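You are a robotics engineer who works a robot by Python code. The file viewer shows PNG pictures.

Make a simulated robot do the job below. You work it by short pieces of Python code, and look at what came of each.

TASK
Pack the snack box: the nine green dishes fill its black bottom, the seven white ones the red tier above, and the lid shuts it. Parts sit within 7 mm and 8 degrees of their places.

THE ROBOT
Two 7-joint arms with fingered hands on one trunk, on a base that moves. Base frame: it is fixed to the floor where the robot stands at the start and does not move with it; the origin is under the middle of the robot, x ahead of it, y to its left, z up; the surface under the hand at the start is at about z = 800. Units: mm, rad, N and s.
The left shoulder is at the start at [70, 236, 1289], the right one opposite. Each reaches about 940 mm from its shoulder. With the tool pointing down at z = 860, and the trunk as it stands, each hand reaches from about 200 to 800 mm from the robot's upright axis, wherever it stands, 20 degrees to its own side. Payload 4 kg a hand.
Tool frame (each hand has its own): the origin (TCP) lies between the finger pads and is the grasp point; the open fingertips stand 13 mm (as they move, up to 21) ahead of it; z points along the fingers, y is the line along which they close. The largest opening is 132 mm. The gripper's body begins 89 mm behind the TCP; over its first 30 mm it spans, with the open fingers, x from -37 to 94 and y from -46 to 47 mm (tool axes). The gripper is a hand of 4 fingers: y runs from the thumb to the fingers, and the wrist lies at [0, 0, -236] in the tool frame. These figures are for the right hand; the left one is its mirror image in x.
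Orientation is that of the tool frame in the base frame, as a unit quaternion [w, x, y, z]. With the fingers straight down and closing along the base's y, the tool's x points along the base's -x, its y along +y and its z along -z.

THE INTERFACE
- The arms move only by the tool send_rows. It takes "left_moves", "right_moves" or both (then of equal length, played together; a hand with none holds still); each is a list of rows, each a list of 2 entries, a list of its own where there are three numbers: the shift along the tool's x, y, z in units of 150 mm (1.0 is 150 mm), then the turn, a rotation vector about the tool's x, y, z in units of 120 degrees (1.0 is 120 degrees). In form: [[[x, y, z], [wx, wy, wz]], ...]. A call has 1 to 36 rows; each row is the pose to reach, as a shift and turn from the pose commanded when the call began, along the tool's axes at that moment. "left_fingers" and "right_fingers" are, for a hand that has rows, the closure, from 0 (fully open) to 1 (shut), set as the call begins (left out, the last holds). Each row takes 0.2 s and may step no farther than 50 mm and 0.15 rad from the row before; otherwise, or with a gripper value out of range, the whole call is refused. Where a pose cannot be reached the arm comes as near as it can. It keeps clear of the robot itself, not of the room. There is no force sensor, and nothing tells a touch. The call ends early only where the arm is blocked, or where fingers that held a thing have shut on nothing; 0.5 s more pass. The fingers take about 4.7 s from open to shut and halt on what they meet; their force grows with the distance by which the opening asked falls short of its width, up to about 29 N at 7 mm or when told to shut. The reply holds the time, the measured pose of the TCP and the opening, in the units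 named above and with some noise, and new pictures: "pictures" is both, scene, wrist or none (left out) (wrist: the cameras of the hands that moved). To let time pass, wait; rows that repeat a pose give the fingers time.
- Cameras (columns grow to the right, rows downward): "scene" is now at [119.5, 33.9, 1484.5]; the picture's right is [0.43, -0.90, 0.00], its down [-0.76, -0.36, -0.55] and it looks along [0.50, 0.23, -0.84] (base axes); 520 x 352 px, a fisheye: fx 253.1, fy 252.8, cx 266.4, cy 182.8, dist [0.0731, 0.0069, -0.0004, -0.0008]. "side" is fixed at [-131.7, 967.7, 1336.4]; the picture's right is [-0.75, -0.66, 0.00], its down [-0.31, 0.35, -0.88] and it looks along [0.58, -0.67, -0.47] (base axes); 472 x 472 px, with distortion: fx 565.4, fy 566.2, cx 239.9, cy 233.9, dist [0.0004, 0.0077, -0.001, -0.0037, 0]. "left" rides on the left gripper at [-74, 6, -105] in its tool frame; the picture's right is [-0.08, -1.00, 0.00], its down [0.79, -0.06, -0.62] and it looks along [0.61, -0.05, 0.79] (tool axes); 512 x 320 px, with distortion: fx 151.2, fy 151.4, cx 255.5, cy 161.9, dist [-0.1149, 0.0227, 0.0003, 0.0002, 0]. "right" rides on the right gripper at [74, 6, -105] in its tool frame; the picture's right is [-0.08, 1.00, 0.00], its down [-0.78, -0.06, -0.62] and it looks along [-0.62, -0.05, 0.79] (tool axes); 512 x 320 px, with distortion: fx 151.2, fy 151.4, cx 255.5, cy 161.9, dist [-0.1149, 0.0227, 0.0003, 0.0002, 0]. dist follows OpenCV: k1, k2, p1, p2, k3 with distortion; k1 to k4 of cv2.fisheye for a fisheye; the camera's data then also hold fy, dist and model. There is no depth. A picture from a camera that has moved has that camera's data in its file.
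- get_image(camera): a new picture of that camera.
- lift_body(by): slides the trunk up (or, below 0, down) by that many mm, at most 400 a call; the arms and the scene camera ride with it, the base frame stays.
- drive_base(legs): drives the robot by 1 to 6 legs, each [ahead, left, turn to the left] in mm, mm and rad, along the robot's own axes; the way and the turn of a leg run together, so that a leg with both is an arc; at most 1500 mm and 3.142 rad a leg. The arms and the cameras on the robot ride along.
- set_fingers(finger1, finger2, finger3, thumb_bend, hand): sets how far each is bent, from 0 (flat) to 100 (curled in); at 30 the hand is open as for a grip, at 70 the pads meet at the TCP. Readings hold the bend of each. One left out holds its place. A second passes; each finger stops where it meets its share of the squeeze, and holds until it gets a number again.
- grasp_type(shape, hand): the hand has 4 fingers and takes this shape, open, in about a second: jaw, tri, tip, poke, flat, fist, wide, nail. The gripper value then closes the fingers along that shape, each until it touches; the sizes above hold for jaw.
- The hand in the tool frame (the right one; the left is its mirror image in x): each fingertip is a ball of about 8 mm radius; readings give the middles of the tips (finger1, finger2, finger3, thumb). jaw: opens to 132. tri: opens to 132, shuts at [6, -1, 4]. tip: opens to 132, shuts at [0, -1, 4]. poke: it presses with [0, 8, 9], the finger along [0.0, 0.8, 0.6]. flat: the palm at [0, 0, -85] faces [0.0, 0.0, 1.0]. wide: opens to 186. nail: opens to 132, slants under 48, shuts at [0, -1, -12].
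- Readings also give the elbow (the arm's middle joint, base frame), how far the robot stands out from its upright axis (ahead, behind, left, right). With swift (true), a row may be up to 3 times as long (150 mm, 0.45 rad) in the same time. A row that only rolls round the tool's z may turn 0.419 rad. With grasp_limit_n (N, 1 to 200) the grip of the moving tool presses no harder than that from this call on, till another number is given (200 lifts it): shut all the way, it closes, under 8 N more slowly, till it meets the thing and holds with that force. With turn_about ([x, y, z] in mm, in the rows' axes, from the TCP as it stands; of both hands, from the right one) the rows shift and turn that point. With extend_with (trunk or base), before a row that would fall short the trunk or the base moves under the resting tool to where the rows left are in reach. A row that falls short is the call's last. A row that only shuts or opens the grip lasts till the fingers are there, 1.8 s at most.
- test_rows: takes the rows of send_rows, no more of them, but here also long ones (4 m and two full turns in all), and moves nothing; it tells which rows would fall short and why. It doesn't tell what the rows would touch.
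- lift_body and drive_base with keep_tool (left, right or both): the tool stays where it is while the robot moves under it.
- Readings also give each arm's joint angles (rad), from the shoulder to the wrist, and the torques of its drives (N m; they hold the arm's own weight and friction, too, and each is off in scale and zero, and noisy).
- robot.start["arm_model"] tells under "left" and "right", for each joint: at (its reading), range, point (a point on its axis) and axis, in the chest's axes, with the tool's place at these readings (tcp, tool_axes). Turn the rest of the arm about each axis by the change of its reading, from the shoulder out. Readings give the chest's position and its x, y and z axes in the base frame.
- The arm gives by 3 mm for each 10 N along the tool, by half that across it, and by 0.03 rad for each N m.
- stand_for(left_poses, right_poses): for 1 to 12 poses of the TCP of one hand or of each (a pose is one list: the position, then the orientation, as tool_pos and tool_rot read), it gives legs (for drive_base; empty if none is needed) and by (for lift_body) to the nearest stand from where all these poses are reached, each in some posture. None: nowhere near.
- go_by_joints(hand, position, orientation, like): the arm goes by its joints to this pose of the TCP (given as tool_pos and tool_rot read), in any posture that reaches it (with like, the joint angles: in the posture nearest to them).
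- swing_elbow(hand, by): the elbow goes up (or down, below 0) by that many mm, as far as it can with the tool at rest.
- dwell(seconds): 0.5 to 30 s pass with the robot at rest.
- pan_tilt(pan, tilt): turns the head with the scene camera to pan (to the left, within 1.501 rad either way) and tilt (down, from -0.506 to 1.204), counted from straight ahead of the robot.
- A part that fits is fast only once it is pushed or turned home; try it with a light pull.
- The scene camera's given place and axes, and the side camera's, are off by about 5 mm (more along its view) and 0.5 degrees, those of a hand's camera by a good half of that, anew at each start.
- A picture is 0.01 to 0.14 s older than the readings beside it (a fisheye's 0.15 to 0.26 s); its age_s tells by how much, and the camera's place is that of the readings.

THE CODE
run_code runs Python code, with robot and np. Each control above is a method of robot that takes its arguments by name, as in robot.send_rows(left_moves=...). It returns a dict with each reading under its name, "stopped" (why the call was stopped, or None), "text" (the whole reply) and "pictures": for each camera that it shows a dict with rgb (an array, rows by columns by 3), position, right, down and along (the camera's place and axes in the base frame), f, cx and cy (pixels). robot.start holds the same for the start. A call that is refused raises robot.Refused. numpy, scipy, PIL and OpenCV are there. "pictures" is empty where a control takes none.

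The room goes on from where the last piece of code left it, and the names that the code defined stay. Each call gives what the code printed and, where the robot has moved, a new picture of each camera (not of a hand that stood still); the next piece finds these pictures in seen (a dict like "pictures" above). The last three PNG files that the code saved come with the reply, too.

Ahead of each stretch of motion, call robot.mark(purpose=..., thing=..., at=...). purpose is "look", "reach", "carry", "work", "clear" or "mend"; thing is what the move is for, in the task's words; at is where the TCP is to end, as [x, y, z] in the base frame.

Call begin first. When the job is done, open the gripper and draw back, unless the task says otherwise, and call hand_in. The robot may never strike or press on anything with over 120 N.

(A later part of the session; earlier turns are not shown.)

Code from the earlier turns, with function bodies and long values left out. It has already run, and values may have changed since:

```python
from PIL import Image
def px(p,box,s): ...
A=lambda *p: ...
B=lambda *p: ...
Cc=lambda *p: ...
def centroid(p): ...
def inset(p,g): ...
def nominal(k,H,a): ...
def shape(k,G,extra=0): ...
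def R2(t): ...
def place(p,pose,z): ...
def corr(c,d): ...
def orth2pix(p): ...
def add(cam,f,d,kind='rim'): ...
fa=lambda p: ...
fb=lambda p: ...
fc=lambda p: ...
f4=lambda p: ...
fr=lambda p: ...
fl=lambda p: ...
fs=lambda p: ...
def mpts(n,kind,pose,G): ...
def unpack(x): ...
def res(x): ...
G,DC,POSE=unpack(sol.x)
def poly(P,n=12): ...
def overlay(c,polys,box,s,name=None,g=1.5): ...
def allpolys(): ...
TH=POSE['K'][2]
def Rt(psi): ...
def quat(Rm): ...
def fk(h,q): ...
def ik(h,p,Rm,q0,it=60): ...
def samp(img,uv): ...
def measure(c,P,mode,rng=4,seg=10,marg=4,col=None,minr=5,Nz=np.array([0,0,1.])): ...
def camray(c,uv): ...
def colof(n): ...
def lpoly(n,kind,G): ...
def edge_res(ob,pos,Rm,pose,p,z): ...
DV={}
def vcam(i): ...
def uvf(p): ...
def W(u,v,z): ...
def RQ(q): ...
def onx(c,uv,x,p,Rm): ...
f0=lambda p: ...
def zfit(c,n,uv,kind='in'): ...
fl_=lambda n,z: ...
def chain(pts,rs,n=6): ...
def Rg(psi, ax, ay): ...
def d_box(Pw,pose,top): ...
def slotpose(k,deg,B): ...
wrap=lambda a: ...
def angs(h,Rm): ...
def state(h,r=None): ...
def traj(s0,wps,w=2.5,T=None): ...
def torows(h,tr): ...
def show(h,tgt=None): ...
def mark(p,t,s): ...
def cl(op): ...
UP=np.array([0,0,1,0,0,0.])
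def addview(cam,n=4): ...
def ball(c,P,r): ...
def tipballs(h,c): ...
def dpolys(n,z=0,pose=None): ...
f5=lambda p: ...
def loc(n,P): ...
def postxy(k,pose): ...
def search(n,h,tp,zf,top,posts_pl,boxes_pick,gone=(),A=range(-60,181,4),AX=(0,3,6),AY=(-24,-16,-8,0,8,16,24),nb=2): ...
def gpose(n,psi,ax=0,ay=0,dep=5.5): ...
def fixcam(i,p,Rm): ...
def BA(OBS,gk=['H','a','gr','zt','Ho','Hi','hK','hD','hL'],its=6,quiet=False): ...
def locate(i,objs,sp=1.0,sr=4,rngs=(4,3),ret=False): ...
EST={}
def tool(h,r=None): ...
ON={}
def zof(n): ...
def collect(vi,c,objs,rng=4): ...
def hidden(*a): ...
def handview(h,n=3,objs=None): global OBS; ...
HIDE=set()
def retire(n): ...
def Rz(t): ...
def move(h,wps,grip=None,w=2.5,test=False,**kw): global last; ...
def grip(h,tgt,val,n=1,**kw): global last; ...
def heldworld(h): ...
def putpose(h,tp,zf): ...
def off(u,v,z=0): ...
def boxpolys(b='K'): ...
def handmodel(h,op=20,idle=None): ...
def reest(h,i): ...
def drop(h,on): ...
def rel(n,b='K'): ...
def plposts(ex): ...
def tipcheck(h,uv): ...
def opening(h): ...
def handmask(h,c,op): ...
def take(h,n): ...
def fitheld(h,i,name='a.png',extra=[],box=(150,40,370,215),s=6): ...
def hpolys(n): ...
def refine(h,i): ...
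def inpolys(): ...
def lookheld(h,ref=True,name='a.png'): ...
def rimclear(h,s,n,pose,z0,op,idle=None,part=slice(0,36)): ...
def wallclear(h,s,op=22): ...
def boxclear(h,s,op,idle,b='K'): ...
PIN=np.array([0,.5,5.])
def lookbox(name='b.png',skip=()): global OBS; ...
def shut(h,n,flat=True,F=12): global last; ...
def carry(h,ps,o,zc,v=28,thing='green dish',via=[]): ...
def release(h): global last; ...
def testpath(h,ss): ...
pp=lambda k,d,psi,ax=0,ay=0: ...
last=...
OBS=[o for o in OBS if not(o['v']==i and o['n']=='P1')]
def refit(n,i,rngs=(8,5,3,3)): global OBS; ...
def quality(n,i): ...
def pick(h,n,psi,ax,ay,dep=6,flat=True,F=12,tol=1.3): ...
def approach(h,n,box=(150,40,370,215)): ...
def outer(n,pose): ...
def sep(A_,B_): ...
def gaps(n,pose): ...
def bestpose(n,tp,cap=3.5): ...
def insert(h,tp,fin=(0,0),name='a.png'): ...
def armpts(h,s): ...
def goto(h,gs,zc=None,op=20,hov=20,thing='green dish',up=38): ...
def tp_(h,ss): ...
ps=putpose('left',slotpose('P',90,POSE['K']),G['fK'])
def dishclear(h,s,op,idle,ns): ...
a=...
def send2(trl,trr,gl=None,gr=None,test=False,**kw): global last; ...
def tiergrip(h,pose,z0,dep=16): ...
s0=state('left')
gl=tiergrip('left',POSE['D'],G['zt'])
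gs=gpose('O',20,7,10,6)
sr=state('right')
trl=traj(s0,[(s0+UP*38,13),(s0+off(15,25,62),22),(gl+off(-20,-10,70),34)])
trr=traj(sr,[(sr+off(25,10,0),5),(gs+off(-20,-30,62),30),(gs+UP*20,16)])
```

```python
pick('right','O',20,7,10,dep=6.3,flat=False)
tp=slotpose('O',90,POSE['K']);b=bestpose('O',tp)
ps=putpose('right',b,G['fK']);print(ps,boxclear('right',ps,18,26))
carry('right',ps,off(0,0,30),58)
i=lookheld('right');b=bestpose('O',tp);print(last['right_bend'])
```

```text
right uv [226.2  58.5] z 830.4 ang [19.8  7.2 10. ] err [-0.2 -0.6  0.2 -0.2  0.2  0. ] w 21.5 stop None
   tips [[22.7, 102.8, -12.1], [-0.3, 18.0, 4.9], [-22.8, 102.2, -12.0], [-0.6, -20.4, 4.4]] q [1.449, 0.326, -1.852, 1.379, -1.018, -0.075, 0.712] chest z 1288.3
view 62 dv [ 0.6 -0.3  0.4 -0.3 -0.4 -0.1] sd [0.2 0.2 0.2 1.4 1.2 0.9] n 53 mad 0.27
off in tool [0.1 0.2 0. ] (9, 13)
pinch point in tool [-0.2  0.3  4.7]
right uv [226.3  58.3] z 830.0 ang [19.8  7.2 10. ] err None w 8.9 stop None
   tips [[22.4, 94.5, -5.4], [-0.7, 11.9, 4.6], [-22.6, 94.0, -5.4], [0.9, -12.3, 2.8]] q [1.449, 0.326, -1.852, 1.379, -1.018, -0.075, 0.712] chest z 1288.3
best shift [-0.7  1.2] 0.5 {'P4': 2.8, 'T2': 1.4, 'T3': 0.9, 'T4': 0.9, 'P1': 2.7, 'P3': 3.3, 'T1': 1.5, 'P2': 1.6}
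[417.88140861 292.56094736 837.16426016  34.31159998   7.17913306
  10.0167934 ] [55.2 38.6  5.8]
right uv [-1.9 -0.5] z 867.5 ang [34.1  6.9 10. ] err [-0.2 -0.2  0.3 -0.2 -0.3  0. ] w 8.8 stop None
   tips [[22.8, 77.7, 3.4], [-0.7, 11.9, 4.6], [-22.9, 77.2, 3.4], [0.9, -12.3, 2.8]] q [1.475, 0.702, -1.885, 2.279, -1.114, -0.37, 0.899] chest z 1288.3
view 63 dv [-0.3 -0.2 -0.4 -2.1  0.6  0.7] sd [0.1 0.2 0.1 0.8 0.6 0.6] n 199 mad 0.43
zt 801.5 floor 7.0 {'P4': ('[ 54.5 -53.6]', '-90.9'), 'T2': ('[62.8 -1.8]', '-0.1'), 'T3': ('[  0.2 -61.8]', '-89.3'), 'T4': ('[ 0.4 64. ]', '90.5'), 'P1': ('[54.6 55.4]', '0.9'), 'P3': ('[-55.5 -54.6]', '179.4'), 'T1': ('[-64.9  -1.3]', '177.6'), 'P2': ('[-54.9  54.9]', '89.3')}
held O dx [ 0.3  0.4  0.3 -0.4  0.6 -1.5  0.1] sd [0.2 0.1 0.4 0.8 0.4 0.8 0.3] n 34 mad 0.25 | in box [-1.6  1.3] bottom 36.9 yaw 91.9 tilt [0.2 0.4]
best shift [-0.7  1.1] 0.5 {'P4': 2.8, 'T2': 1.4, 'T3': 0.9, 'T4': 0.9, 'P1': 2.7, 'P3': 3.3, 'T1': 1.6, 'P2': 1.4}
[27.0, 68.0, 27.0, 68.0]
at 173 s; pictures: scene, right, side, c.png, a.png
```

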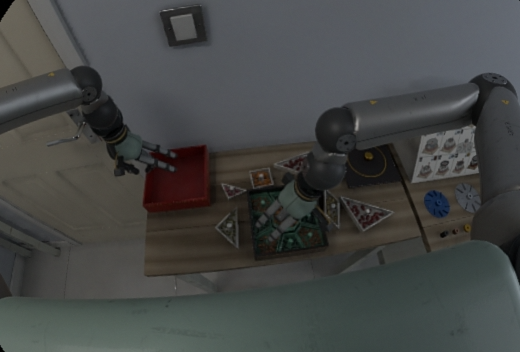

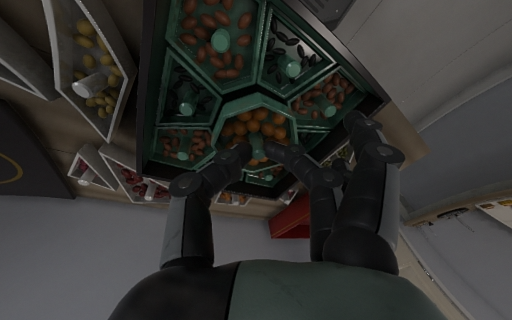

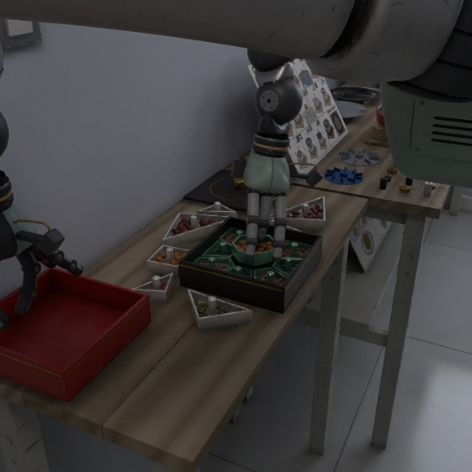

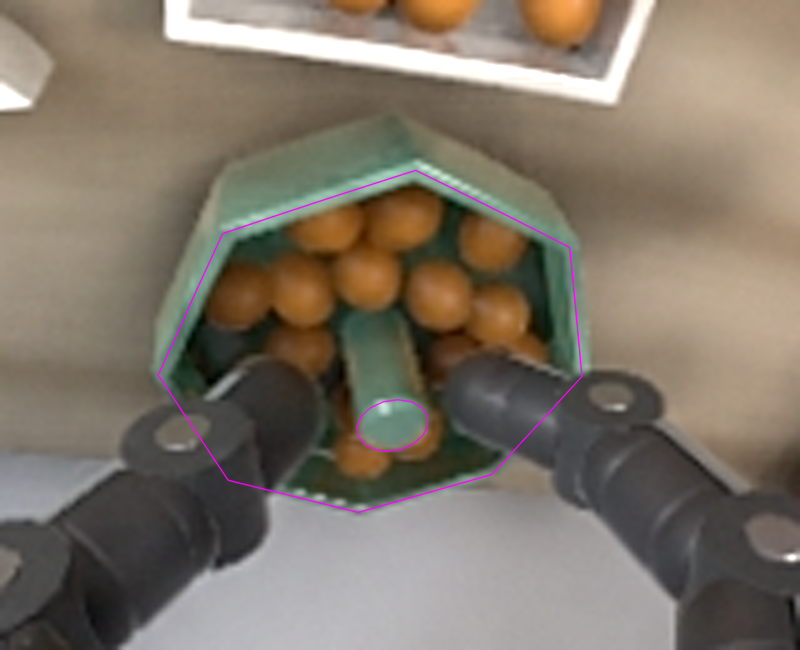

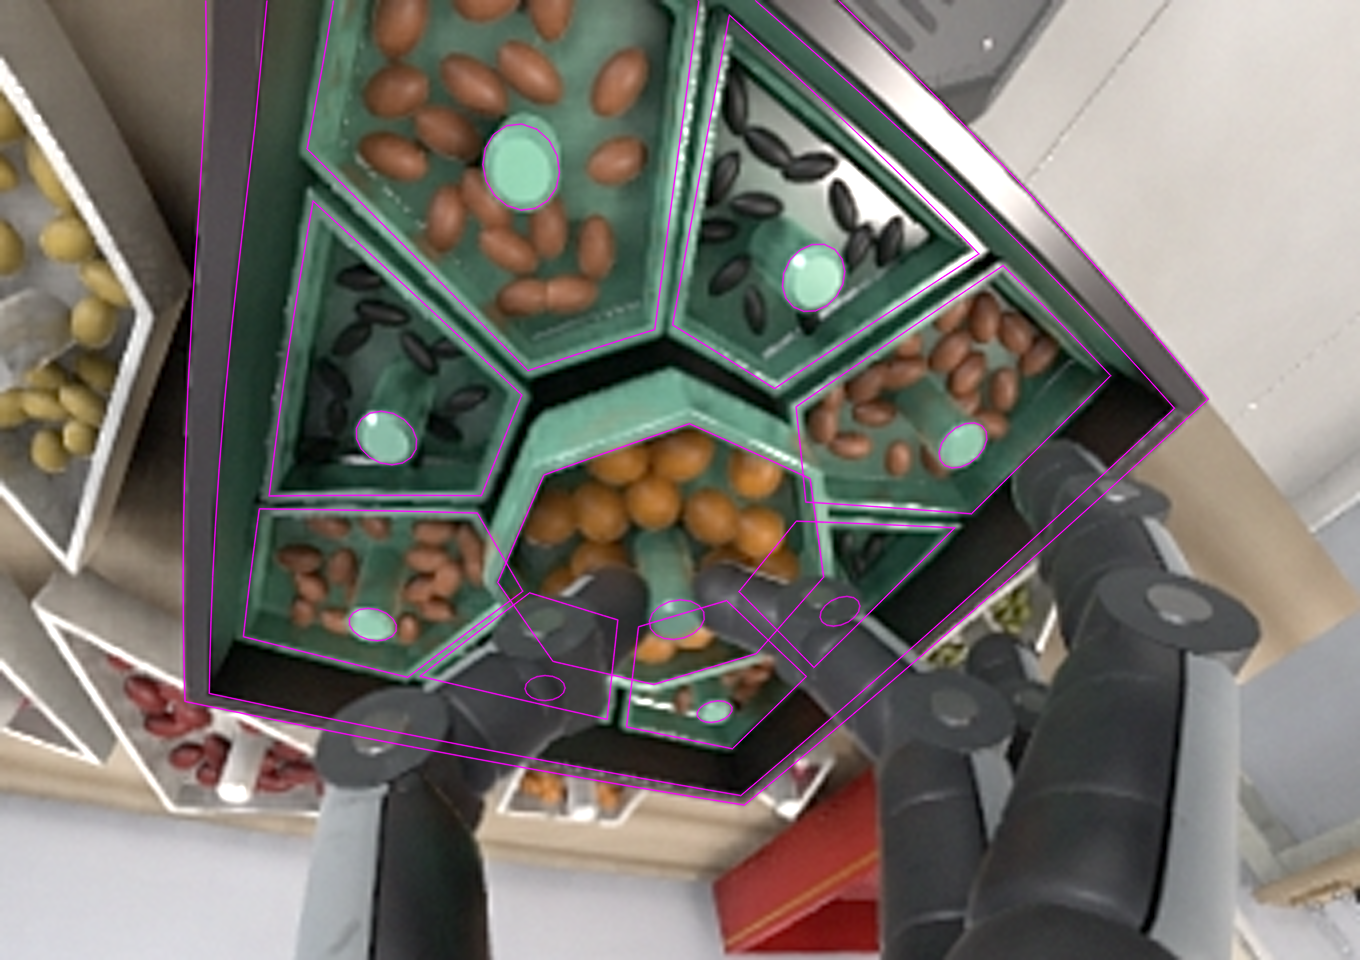

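```python
pb=putpose('right',b,G['fK']);print(boxclear('right',pb,12,27),last['right_joint torques'])
move('right',[(pb+UP*25,2.5),(pb+UP*18.5,2)],w=2)
i=lookheld('right',False);print(last['right_joint torques'])
```

```text
[56.7 39.6  5.8] [15.79, 1.0, 7.78, 2.42, 0.6, -0.04, 0.23]
right uv [-1.2  0.4] z 857.3 ang [32.6  6.9  9.6] err [-0.3  0.9  1.3 -0.   0.  -0.4] w 8.8 stop None
   tips [[22.8, 77.7, 3.4], [-0.7, 11.9, 4.6], [-22.9, 77.2, 3.4], [0.9, -12.3, 2.8]] q [1.449, 0.698, -1.894, 2.257, -1.1, -0.393, 0.897] chest z 1288.3
view 64 dv [-0.5 -0.2  0.1 -1.4 -1.1  0.8] sd [0.1 0.1 0.1 0.7 0.6 0.6] n 195 mad 0.39
held O dx [-0.3  0.6  0.1 -0.6  0.4 -1.6 -0. ] sd [0.2 0.1 0.4 0.8 0.4 0.8 0.2] n 35 mad 0.25 | in box [-0.4  0.8] bottom 26.1 yaw 90.6 tilt [0.5 0.2]
[15.25, 0.98, 7.3, 2.27, 0.61, -0.12, 0.05]
at 175 s; pictures: scene, right, side, a.png
```

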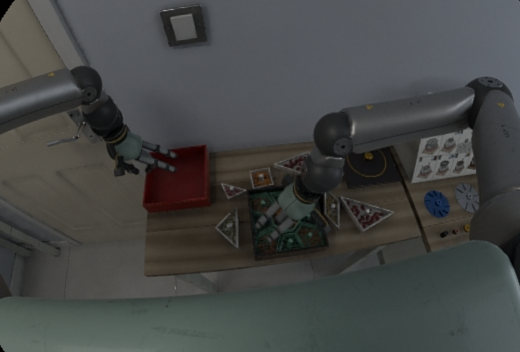

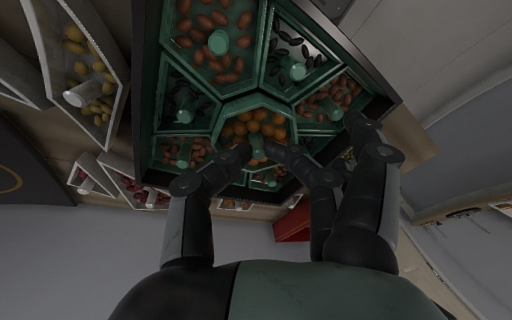

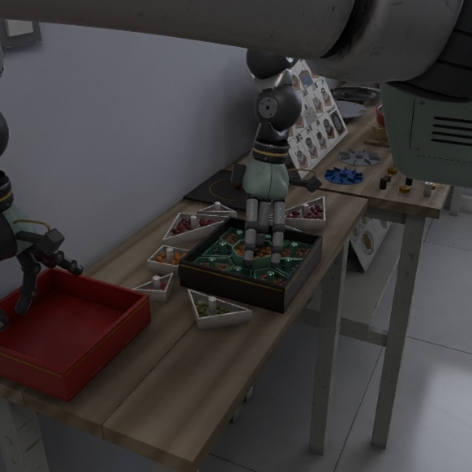

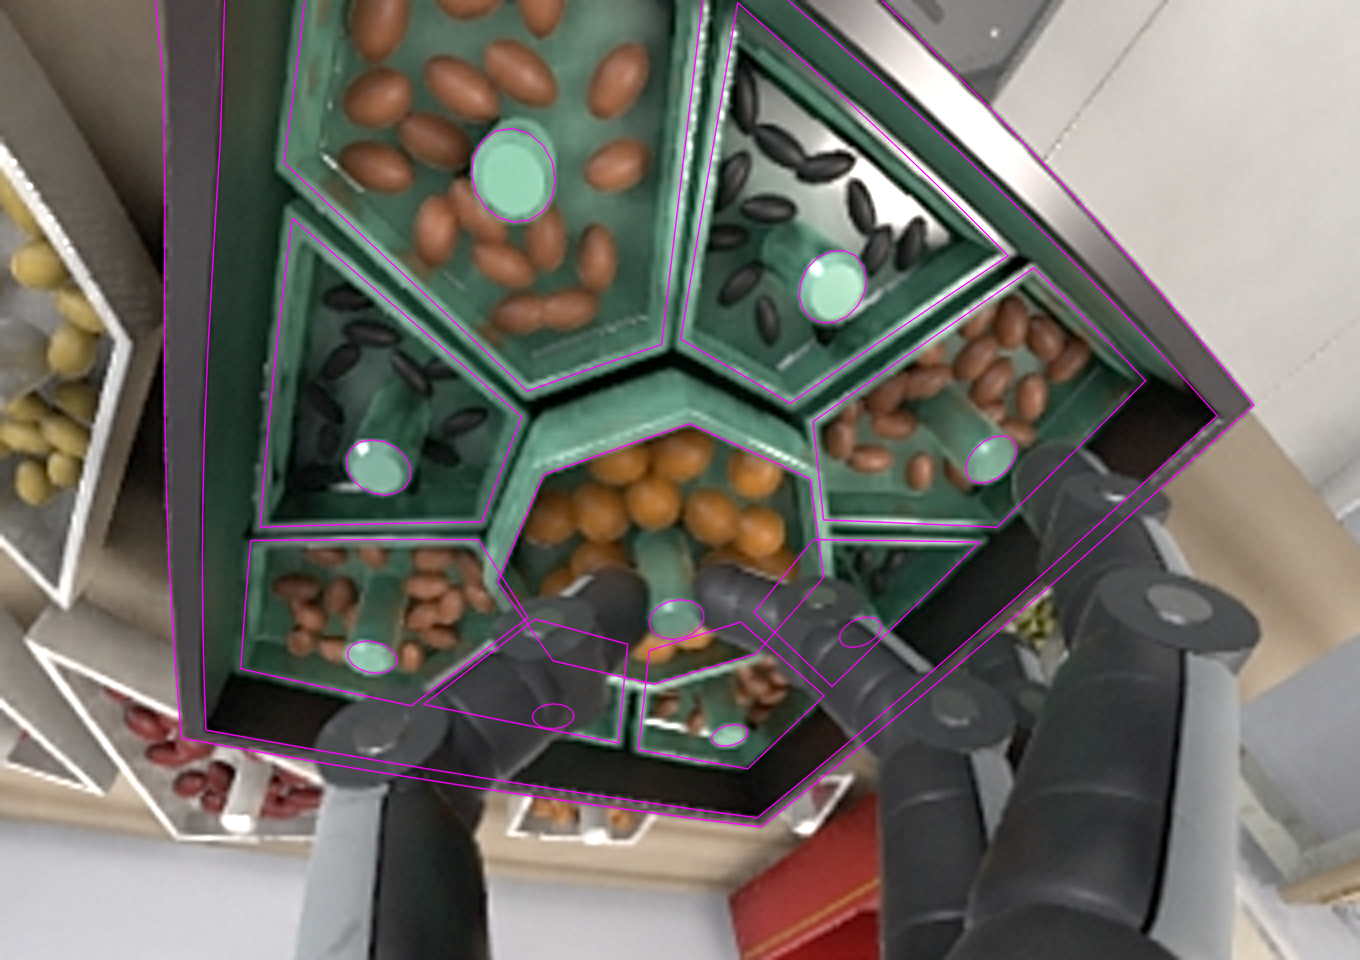

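```python
pb=putpose('right',b,G['fK'])+off(0,-.4)
move('right',[(pb+UP*3,5),(pb+UP*-.6,2.5)],w=2)
i=lookheld('right',False);print(last['right_joint torques'],[boxclear('right',state('right'),18,k)[2] for k in(2,8,14,20,27)])
```

```text
right uv [-3.1 -0.2] z 838.5 ang [33.1  7.5  9.7] err [-2.   0.6  1.9  0.6  0.6  0.1] w 8.8 stop None
   tips [[23.2, 81.0, 2.1], [-0.7, 11.9, 4.6], [-22.9, 77.2, 3.4], [0.9, -12.3, 2.8]] q [1.403, 0.7, -1.908, 2.217, -1.056, -0.415, 0.833] chest z 1288.0
view 65 dv [-0.1 -1.1  0.8 -1.  -0.7 -1.1] sd [0.1 0.1 0.1 0.7 0.6 0.6] n 183 mad 0.49
held O dx [-0.1  0.2  0.2 -0.3  0.2 -1.5 -0.1] sd [0.2 0.1 0.4 0.8 0.4 0.7 0.2] n 36 mad 0.22 | in box [-1.6  1.1] bottom 6.4 yaw 90.8 tilt [ 0.5 -0.1]
[14.96, 0.92, 6.38, 1.93, 0.58, -0.65, 0.35] [np.float64(8.7), np.float64(5.8), np.float64(3.3), np.float64(3.2), np.float64(6.3)]
at 177 s; pictures: scene, right, side, a.png
```

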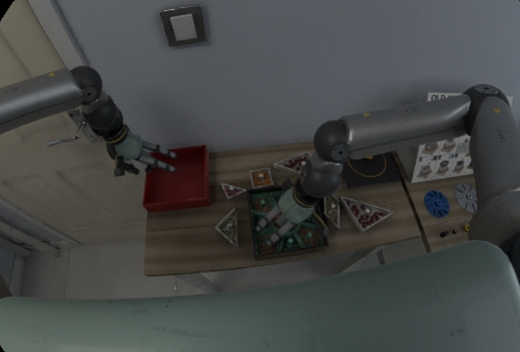

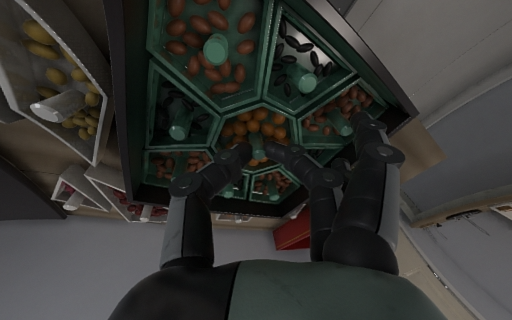

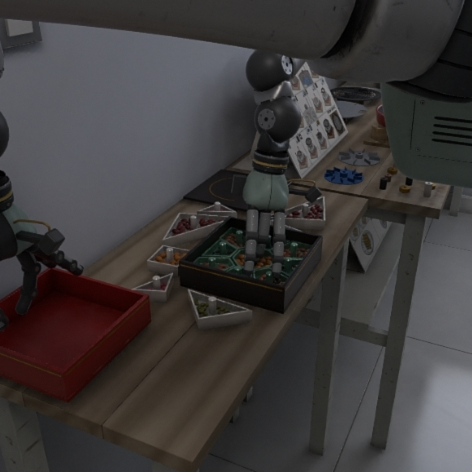

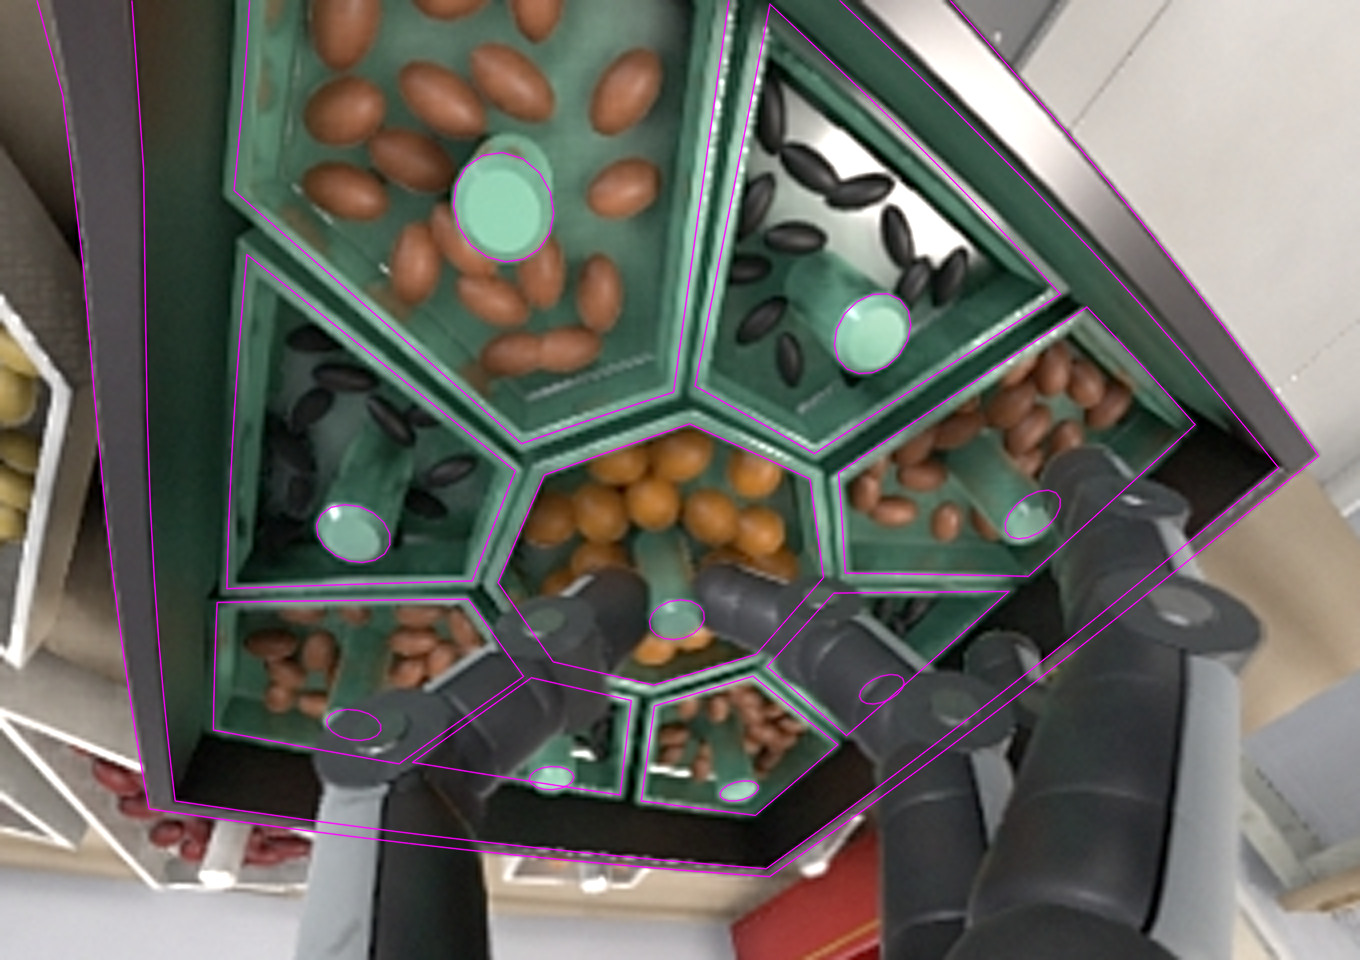

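```python
s0=state('right');mark('clear','green dish',s0+UP*45);release('right')
gr=tiergrip('right',POSE['D'],G['zt']);mark('reach','red tier',gr)
move('right',[(s0+UP*38,13),(s0+off(20,20,62),22),(gr+off(-20,-10,70),32)])
lookbox(skip=['D'])
last=robot.grasp_type(shape='jaw',hand='right');last=robot.grasp_type(shape='jaw',hand='left');show('right');show('left')
```

```text
right uv [-1.8  0.3] z 834.5 ang [32.9  7.1  9.8] err None w 15.2 stop None
   tips [[23.0, 83.4, 1.8], [-0.3, 15.3, 4.5], [-22.9, 77.2, 3.4], [0.5, -15.6, 3.0]] q [1.4, 0.693, -1.911, 2.211, -1.058, -0.426, 0.838] chest z 1288.0
[22.0, 66.0, 27.0, 66.0] 14.899999999999999
Traceback (most recent call last):
  File "code75", line 2, in <module>
    s0=state('right');mark('clear','green dish',s0+UP*45);release('right')
                                                          ~~~~~~~^^^^^^^^^
  File "code53", line 9, in release
    print(last[h+'_bend'],opening(h));assert opening(h)>15;drop(h,'f'+BOX)
                                             ^^^^^^^^^^^^^
AssertionError
at 179 s; pictures: scene, right, side
```

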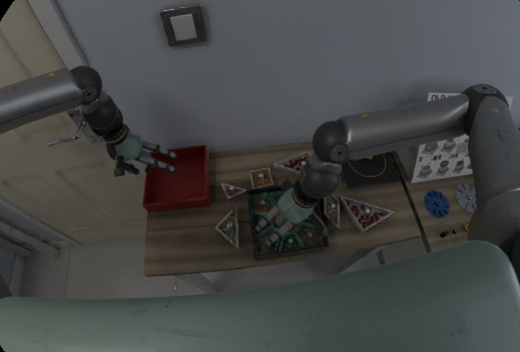

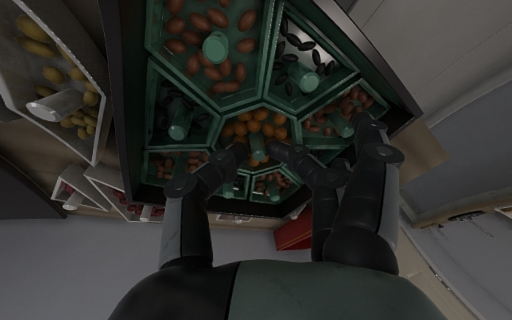

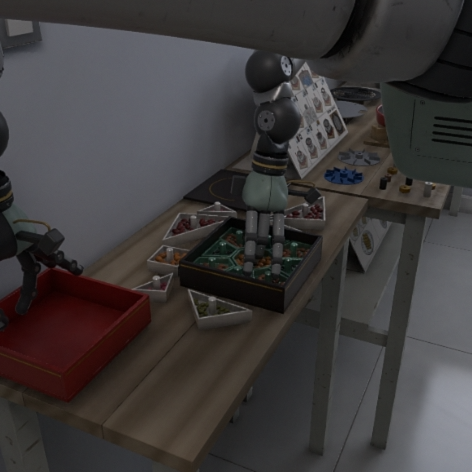

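```python
drop('right','fK');EST.pop('right');retire('D');HIDE.add('D')
i=handview('right');s0=state('right')
move('right',[(s0+UP*16,6),(s0+UP*40,13),(s0+off(20,20,62),22),(np.r_[W(90,130,905),10,2,3],30)])
lookbox(skip=['D'])
il=handview('left');ir=handview('right')
a=overlay(vcam(il),boxpolys('D'),(20,0,340,220),3,g=2);b_=overlay(vcam(ir),boxpolys('D'),(192,0,512,220),3,g=2);Image.fromarray(np.vstack([a,b_])).save('a.png')
overlay(vcam(il-1),boxpolys('D'),(0,240,200,420),6,'c.png',2)
```

```text
view 66 dv [-0.1  0.4  0.3 -1.4 -1.4 -0.6] sd [0.1 0.1 0.1 0.7 0.5 0.6] n 214 mad 0.47
right uv [ 91.4 130.4] z 905.5 ang [9.9 2.3 3.3] err [ 1.2  0.8  0.5 -0.1  0.3  0.3] w 18.1 stop None
   tips [[22.8, 102.0, -11.6], [-0.3, 16.7, 4.8], [-22.4, 103.6, -11.9], [0.1, -18.0, 3.5]] q [1.655, 0.145, -1.873, 1.758, -1.223, -0.026, 1.435] chest z 1289.5
view 67 dv [0.2 0.3 0.2 0.2 0.  0.1] sd [0.8 0.8 0.5 1.  1.1 0.6] n 379 mad 0.39
view 68 dv [ 0.  -0.  -0.  -0.1  0.1 -0.3] sd [0.3 0.3 0.3 0.2 0.3 0.5] n 352 mad 0.33
{'P4': ('[ 54.7 -53.4]', '-90.8'), 'T2': ('[62.8 -1.8]', '-0.2'), 'T3': ('[  0.3 -61.8]', '-89.1'), 'T4': ('[ 0.5 64. ]', '90.5'), 'P1': ('[54.7 55.3]', '0.8'), 'P3': ('[-55.3 -54.5]', '179.4'), 'T1': ('[-65.   -1.1]', '178.2'), 'P2': ('[-54.5  55.1]', '88.9'), 'O': ('[-1.4  1.2]', '90.3')} [-0.7 -1.6] -0.36
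Traceback (most recent call last):
  File "code76", line 6, in <module>
    il=handview('left');ir=handview('right')
  File "code23", line 51, in handview
    OBS=OBS+locate(i,objs,.8,1.5)
            ~~~~~~^^^^^^^^^^^^^^^
  File "code22", line 11, in locate
    s=least_squares(f,DV.get(i,np.zeros(6)));DV[i]=s.x
  File "code22", line 8, in f
    r=np.concatenate([edge_res(o,pos,Rn,POSE[o.get('key',o['n'])],p,G['zt']+z+(G[o['on']] if 'on' in o else 0))/np.hypot(.25*o['mpp'],.15) for o,(p,z) in zip(obs,pz)])
ValueError: need at least one array to concatenate
at 183 s; pictures: scene, right, side, b.png
```

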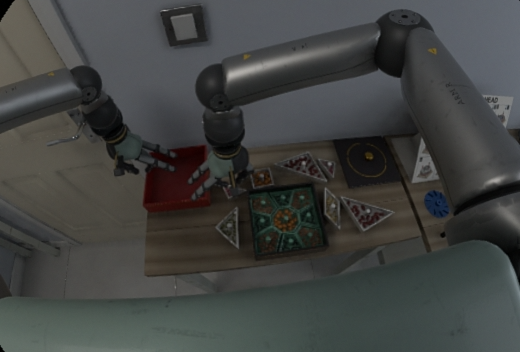

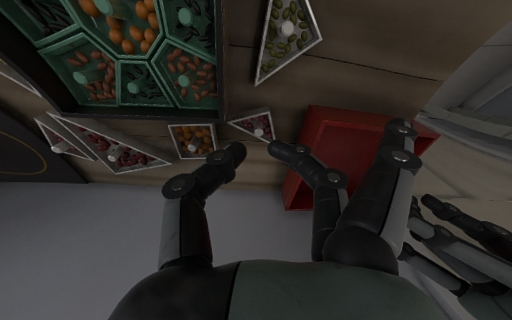

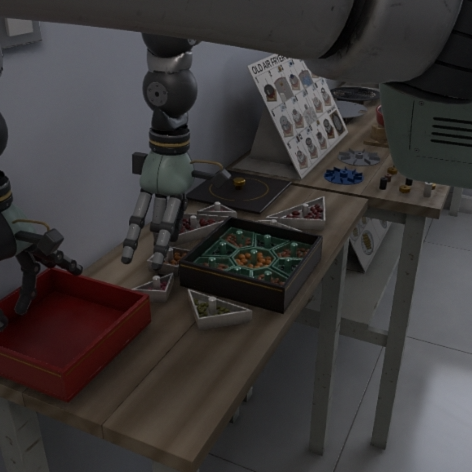

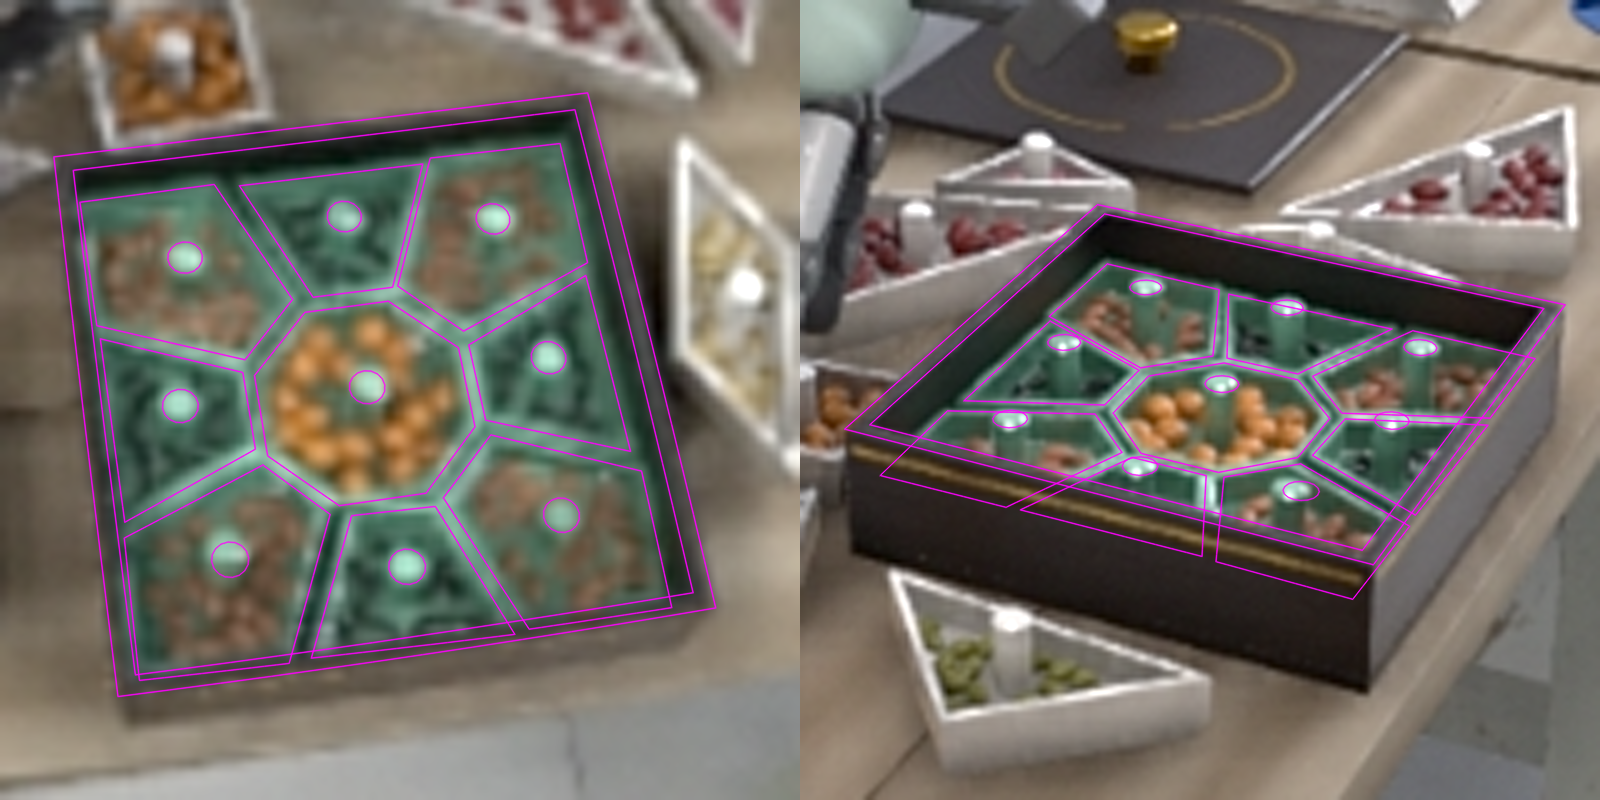

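```python
k=68;print(quality('D',k),quality('D',60),quality('D',69))
a=overlay(vcam(69),boxpolys('D'),(20,0,340,220),4,'a.png',2)
overlay(vcam(k),boxpolys('D'),(0,240,200,420),6,'c.png',2)
OBS=[o for o in OBS if not(o['n']=='P2' and o['v']>=65)];retire('P2');refit('P2',68,(4,3,3));print(rel('P2'))
```

```text
(35, 43) (32, 43) (28, 44)
P2 11 0.1 [-51.6  55.7] 89.0
(array([-49.5,  55.2]), np.float64(89.3))
at 183 s; pictures: a.png, c.png
```

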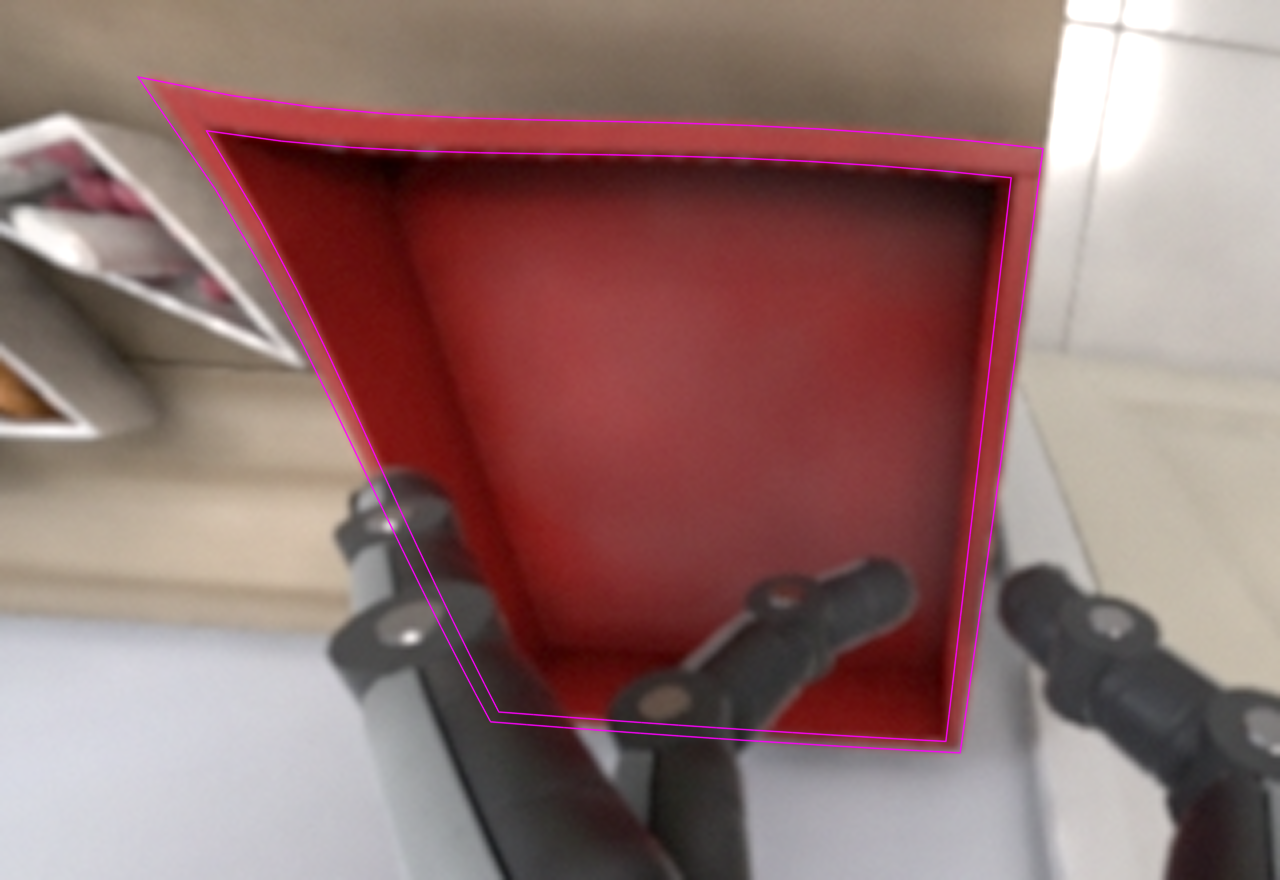

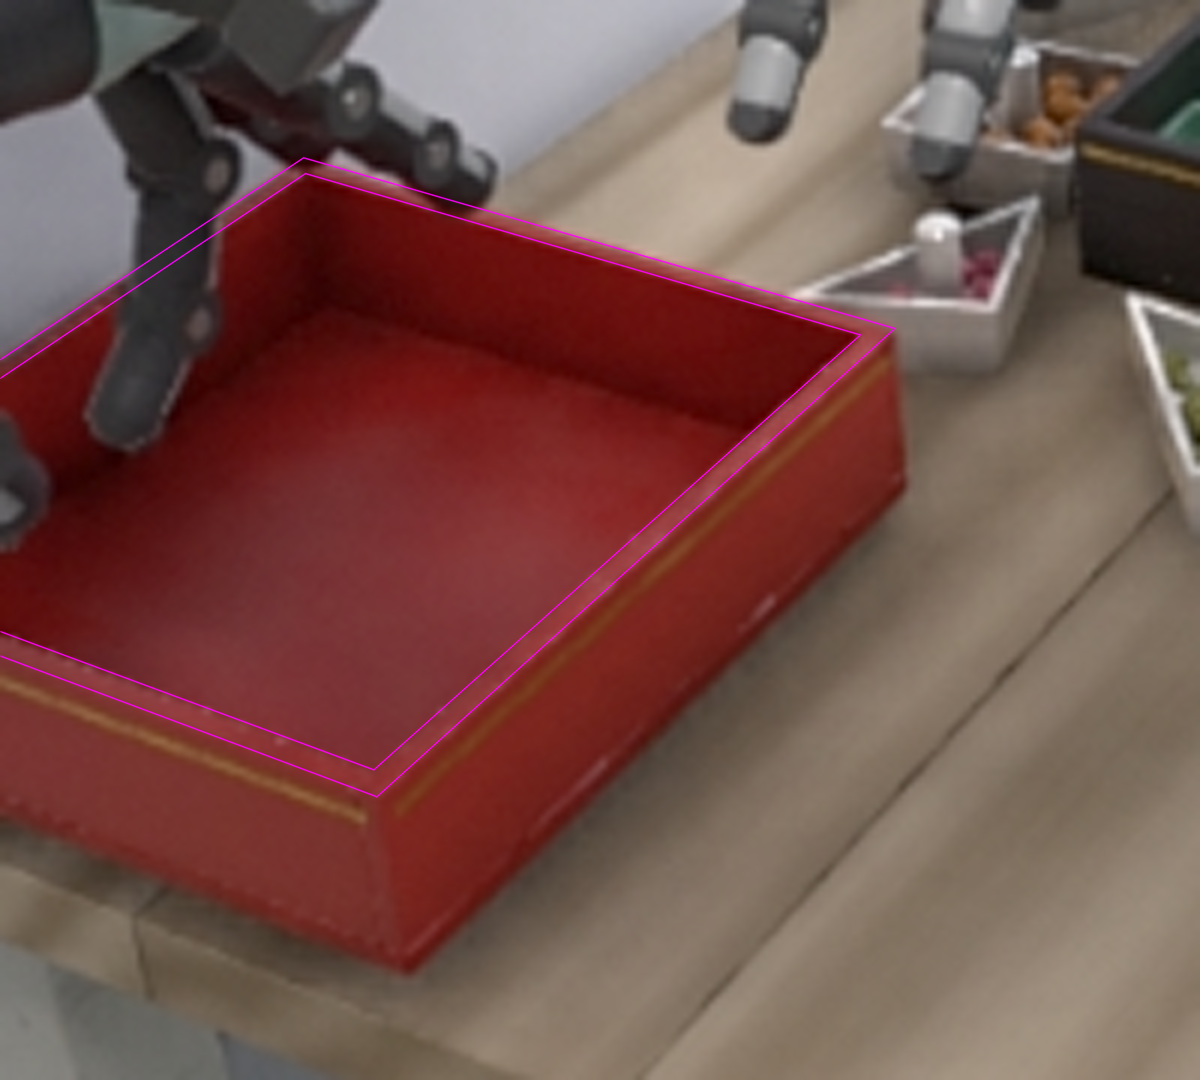

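```python
HIDE.discard('D')
for o in OBS:
    if o['n']=='D': o.pop('key',None)
old=[k for k in POSE if k.startswith('P2_')][-1]
j=addview('scene',12);DV[j]=DV[67].copy();k=addview('side',12);DV[k]=DV[68].copy()
pl=dpolys('P2',G['fK'],POSE[old])
a=np.hstack([overlay(vcam(60),[],(215,240,310,300),8,g=2.5),overlay(vcam(k),[],(215,240,310,300),8,g=2.5)])
b_=np.hstack([overlay(vcam(60),pl,(215,240,310,300),8,g=2.5),overlay(vcam(k),pl,(215,240,310,300),8,g=2.5)])
Image.fromarray(np.vstack([a,b_])).save('a.png')
Image.fromarray(np.hstack([overlay(vcam(59),[],(245,205,305,265),13,g=2.8),overlay(vcam(j),[],(245,205,305,265),13,g=2.8)])).save('b.png')
Image.fromarray(np.hstack([overlay(vcam(64),pl,(270,50,420,190),5,g=2.5),overlay(vcam(66),pl,(270,50,420,190),5,g=2.5)])).save('c.png')
```

```text
at 183 s; pictures: a.png, b.png, c.png
```

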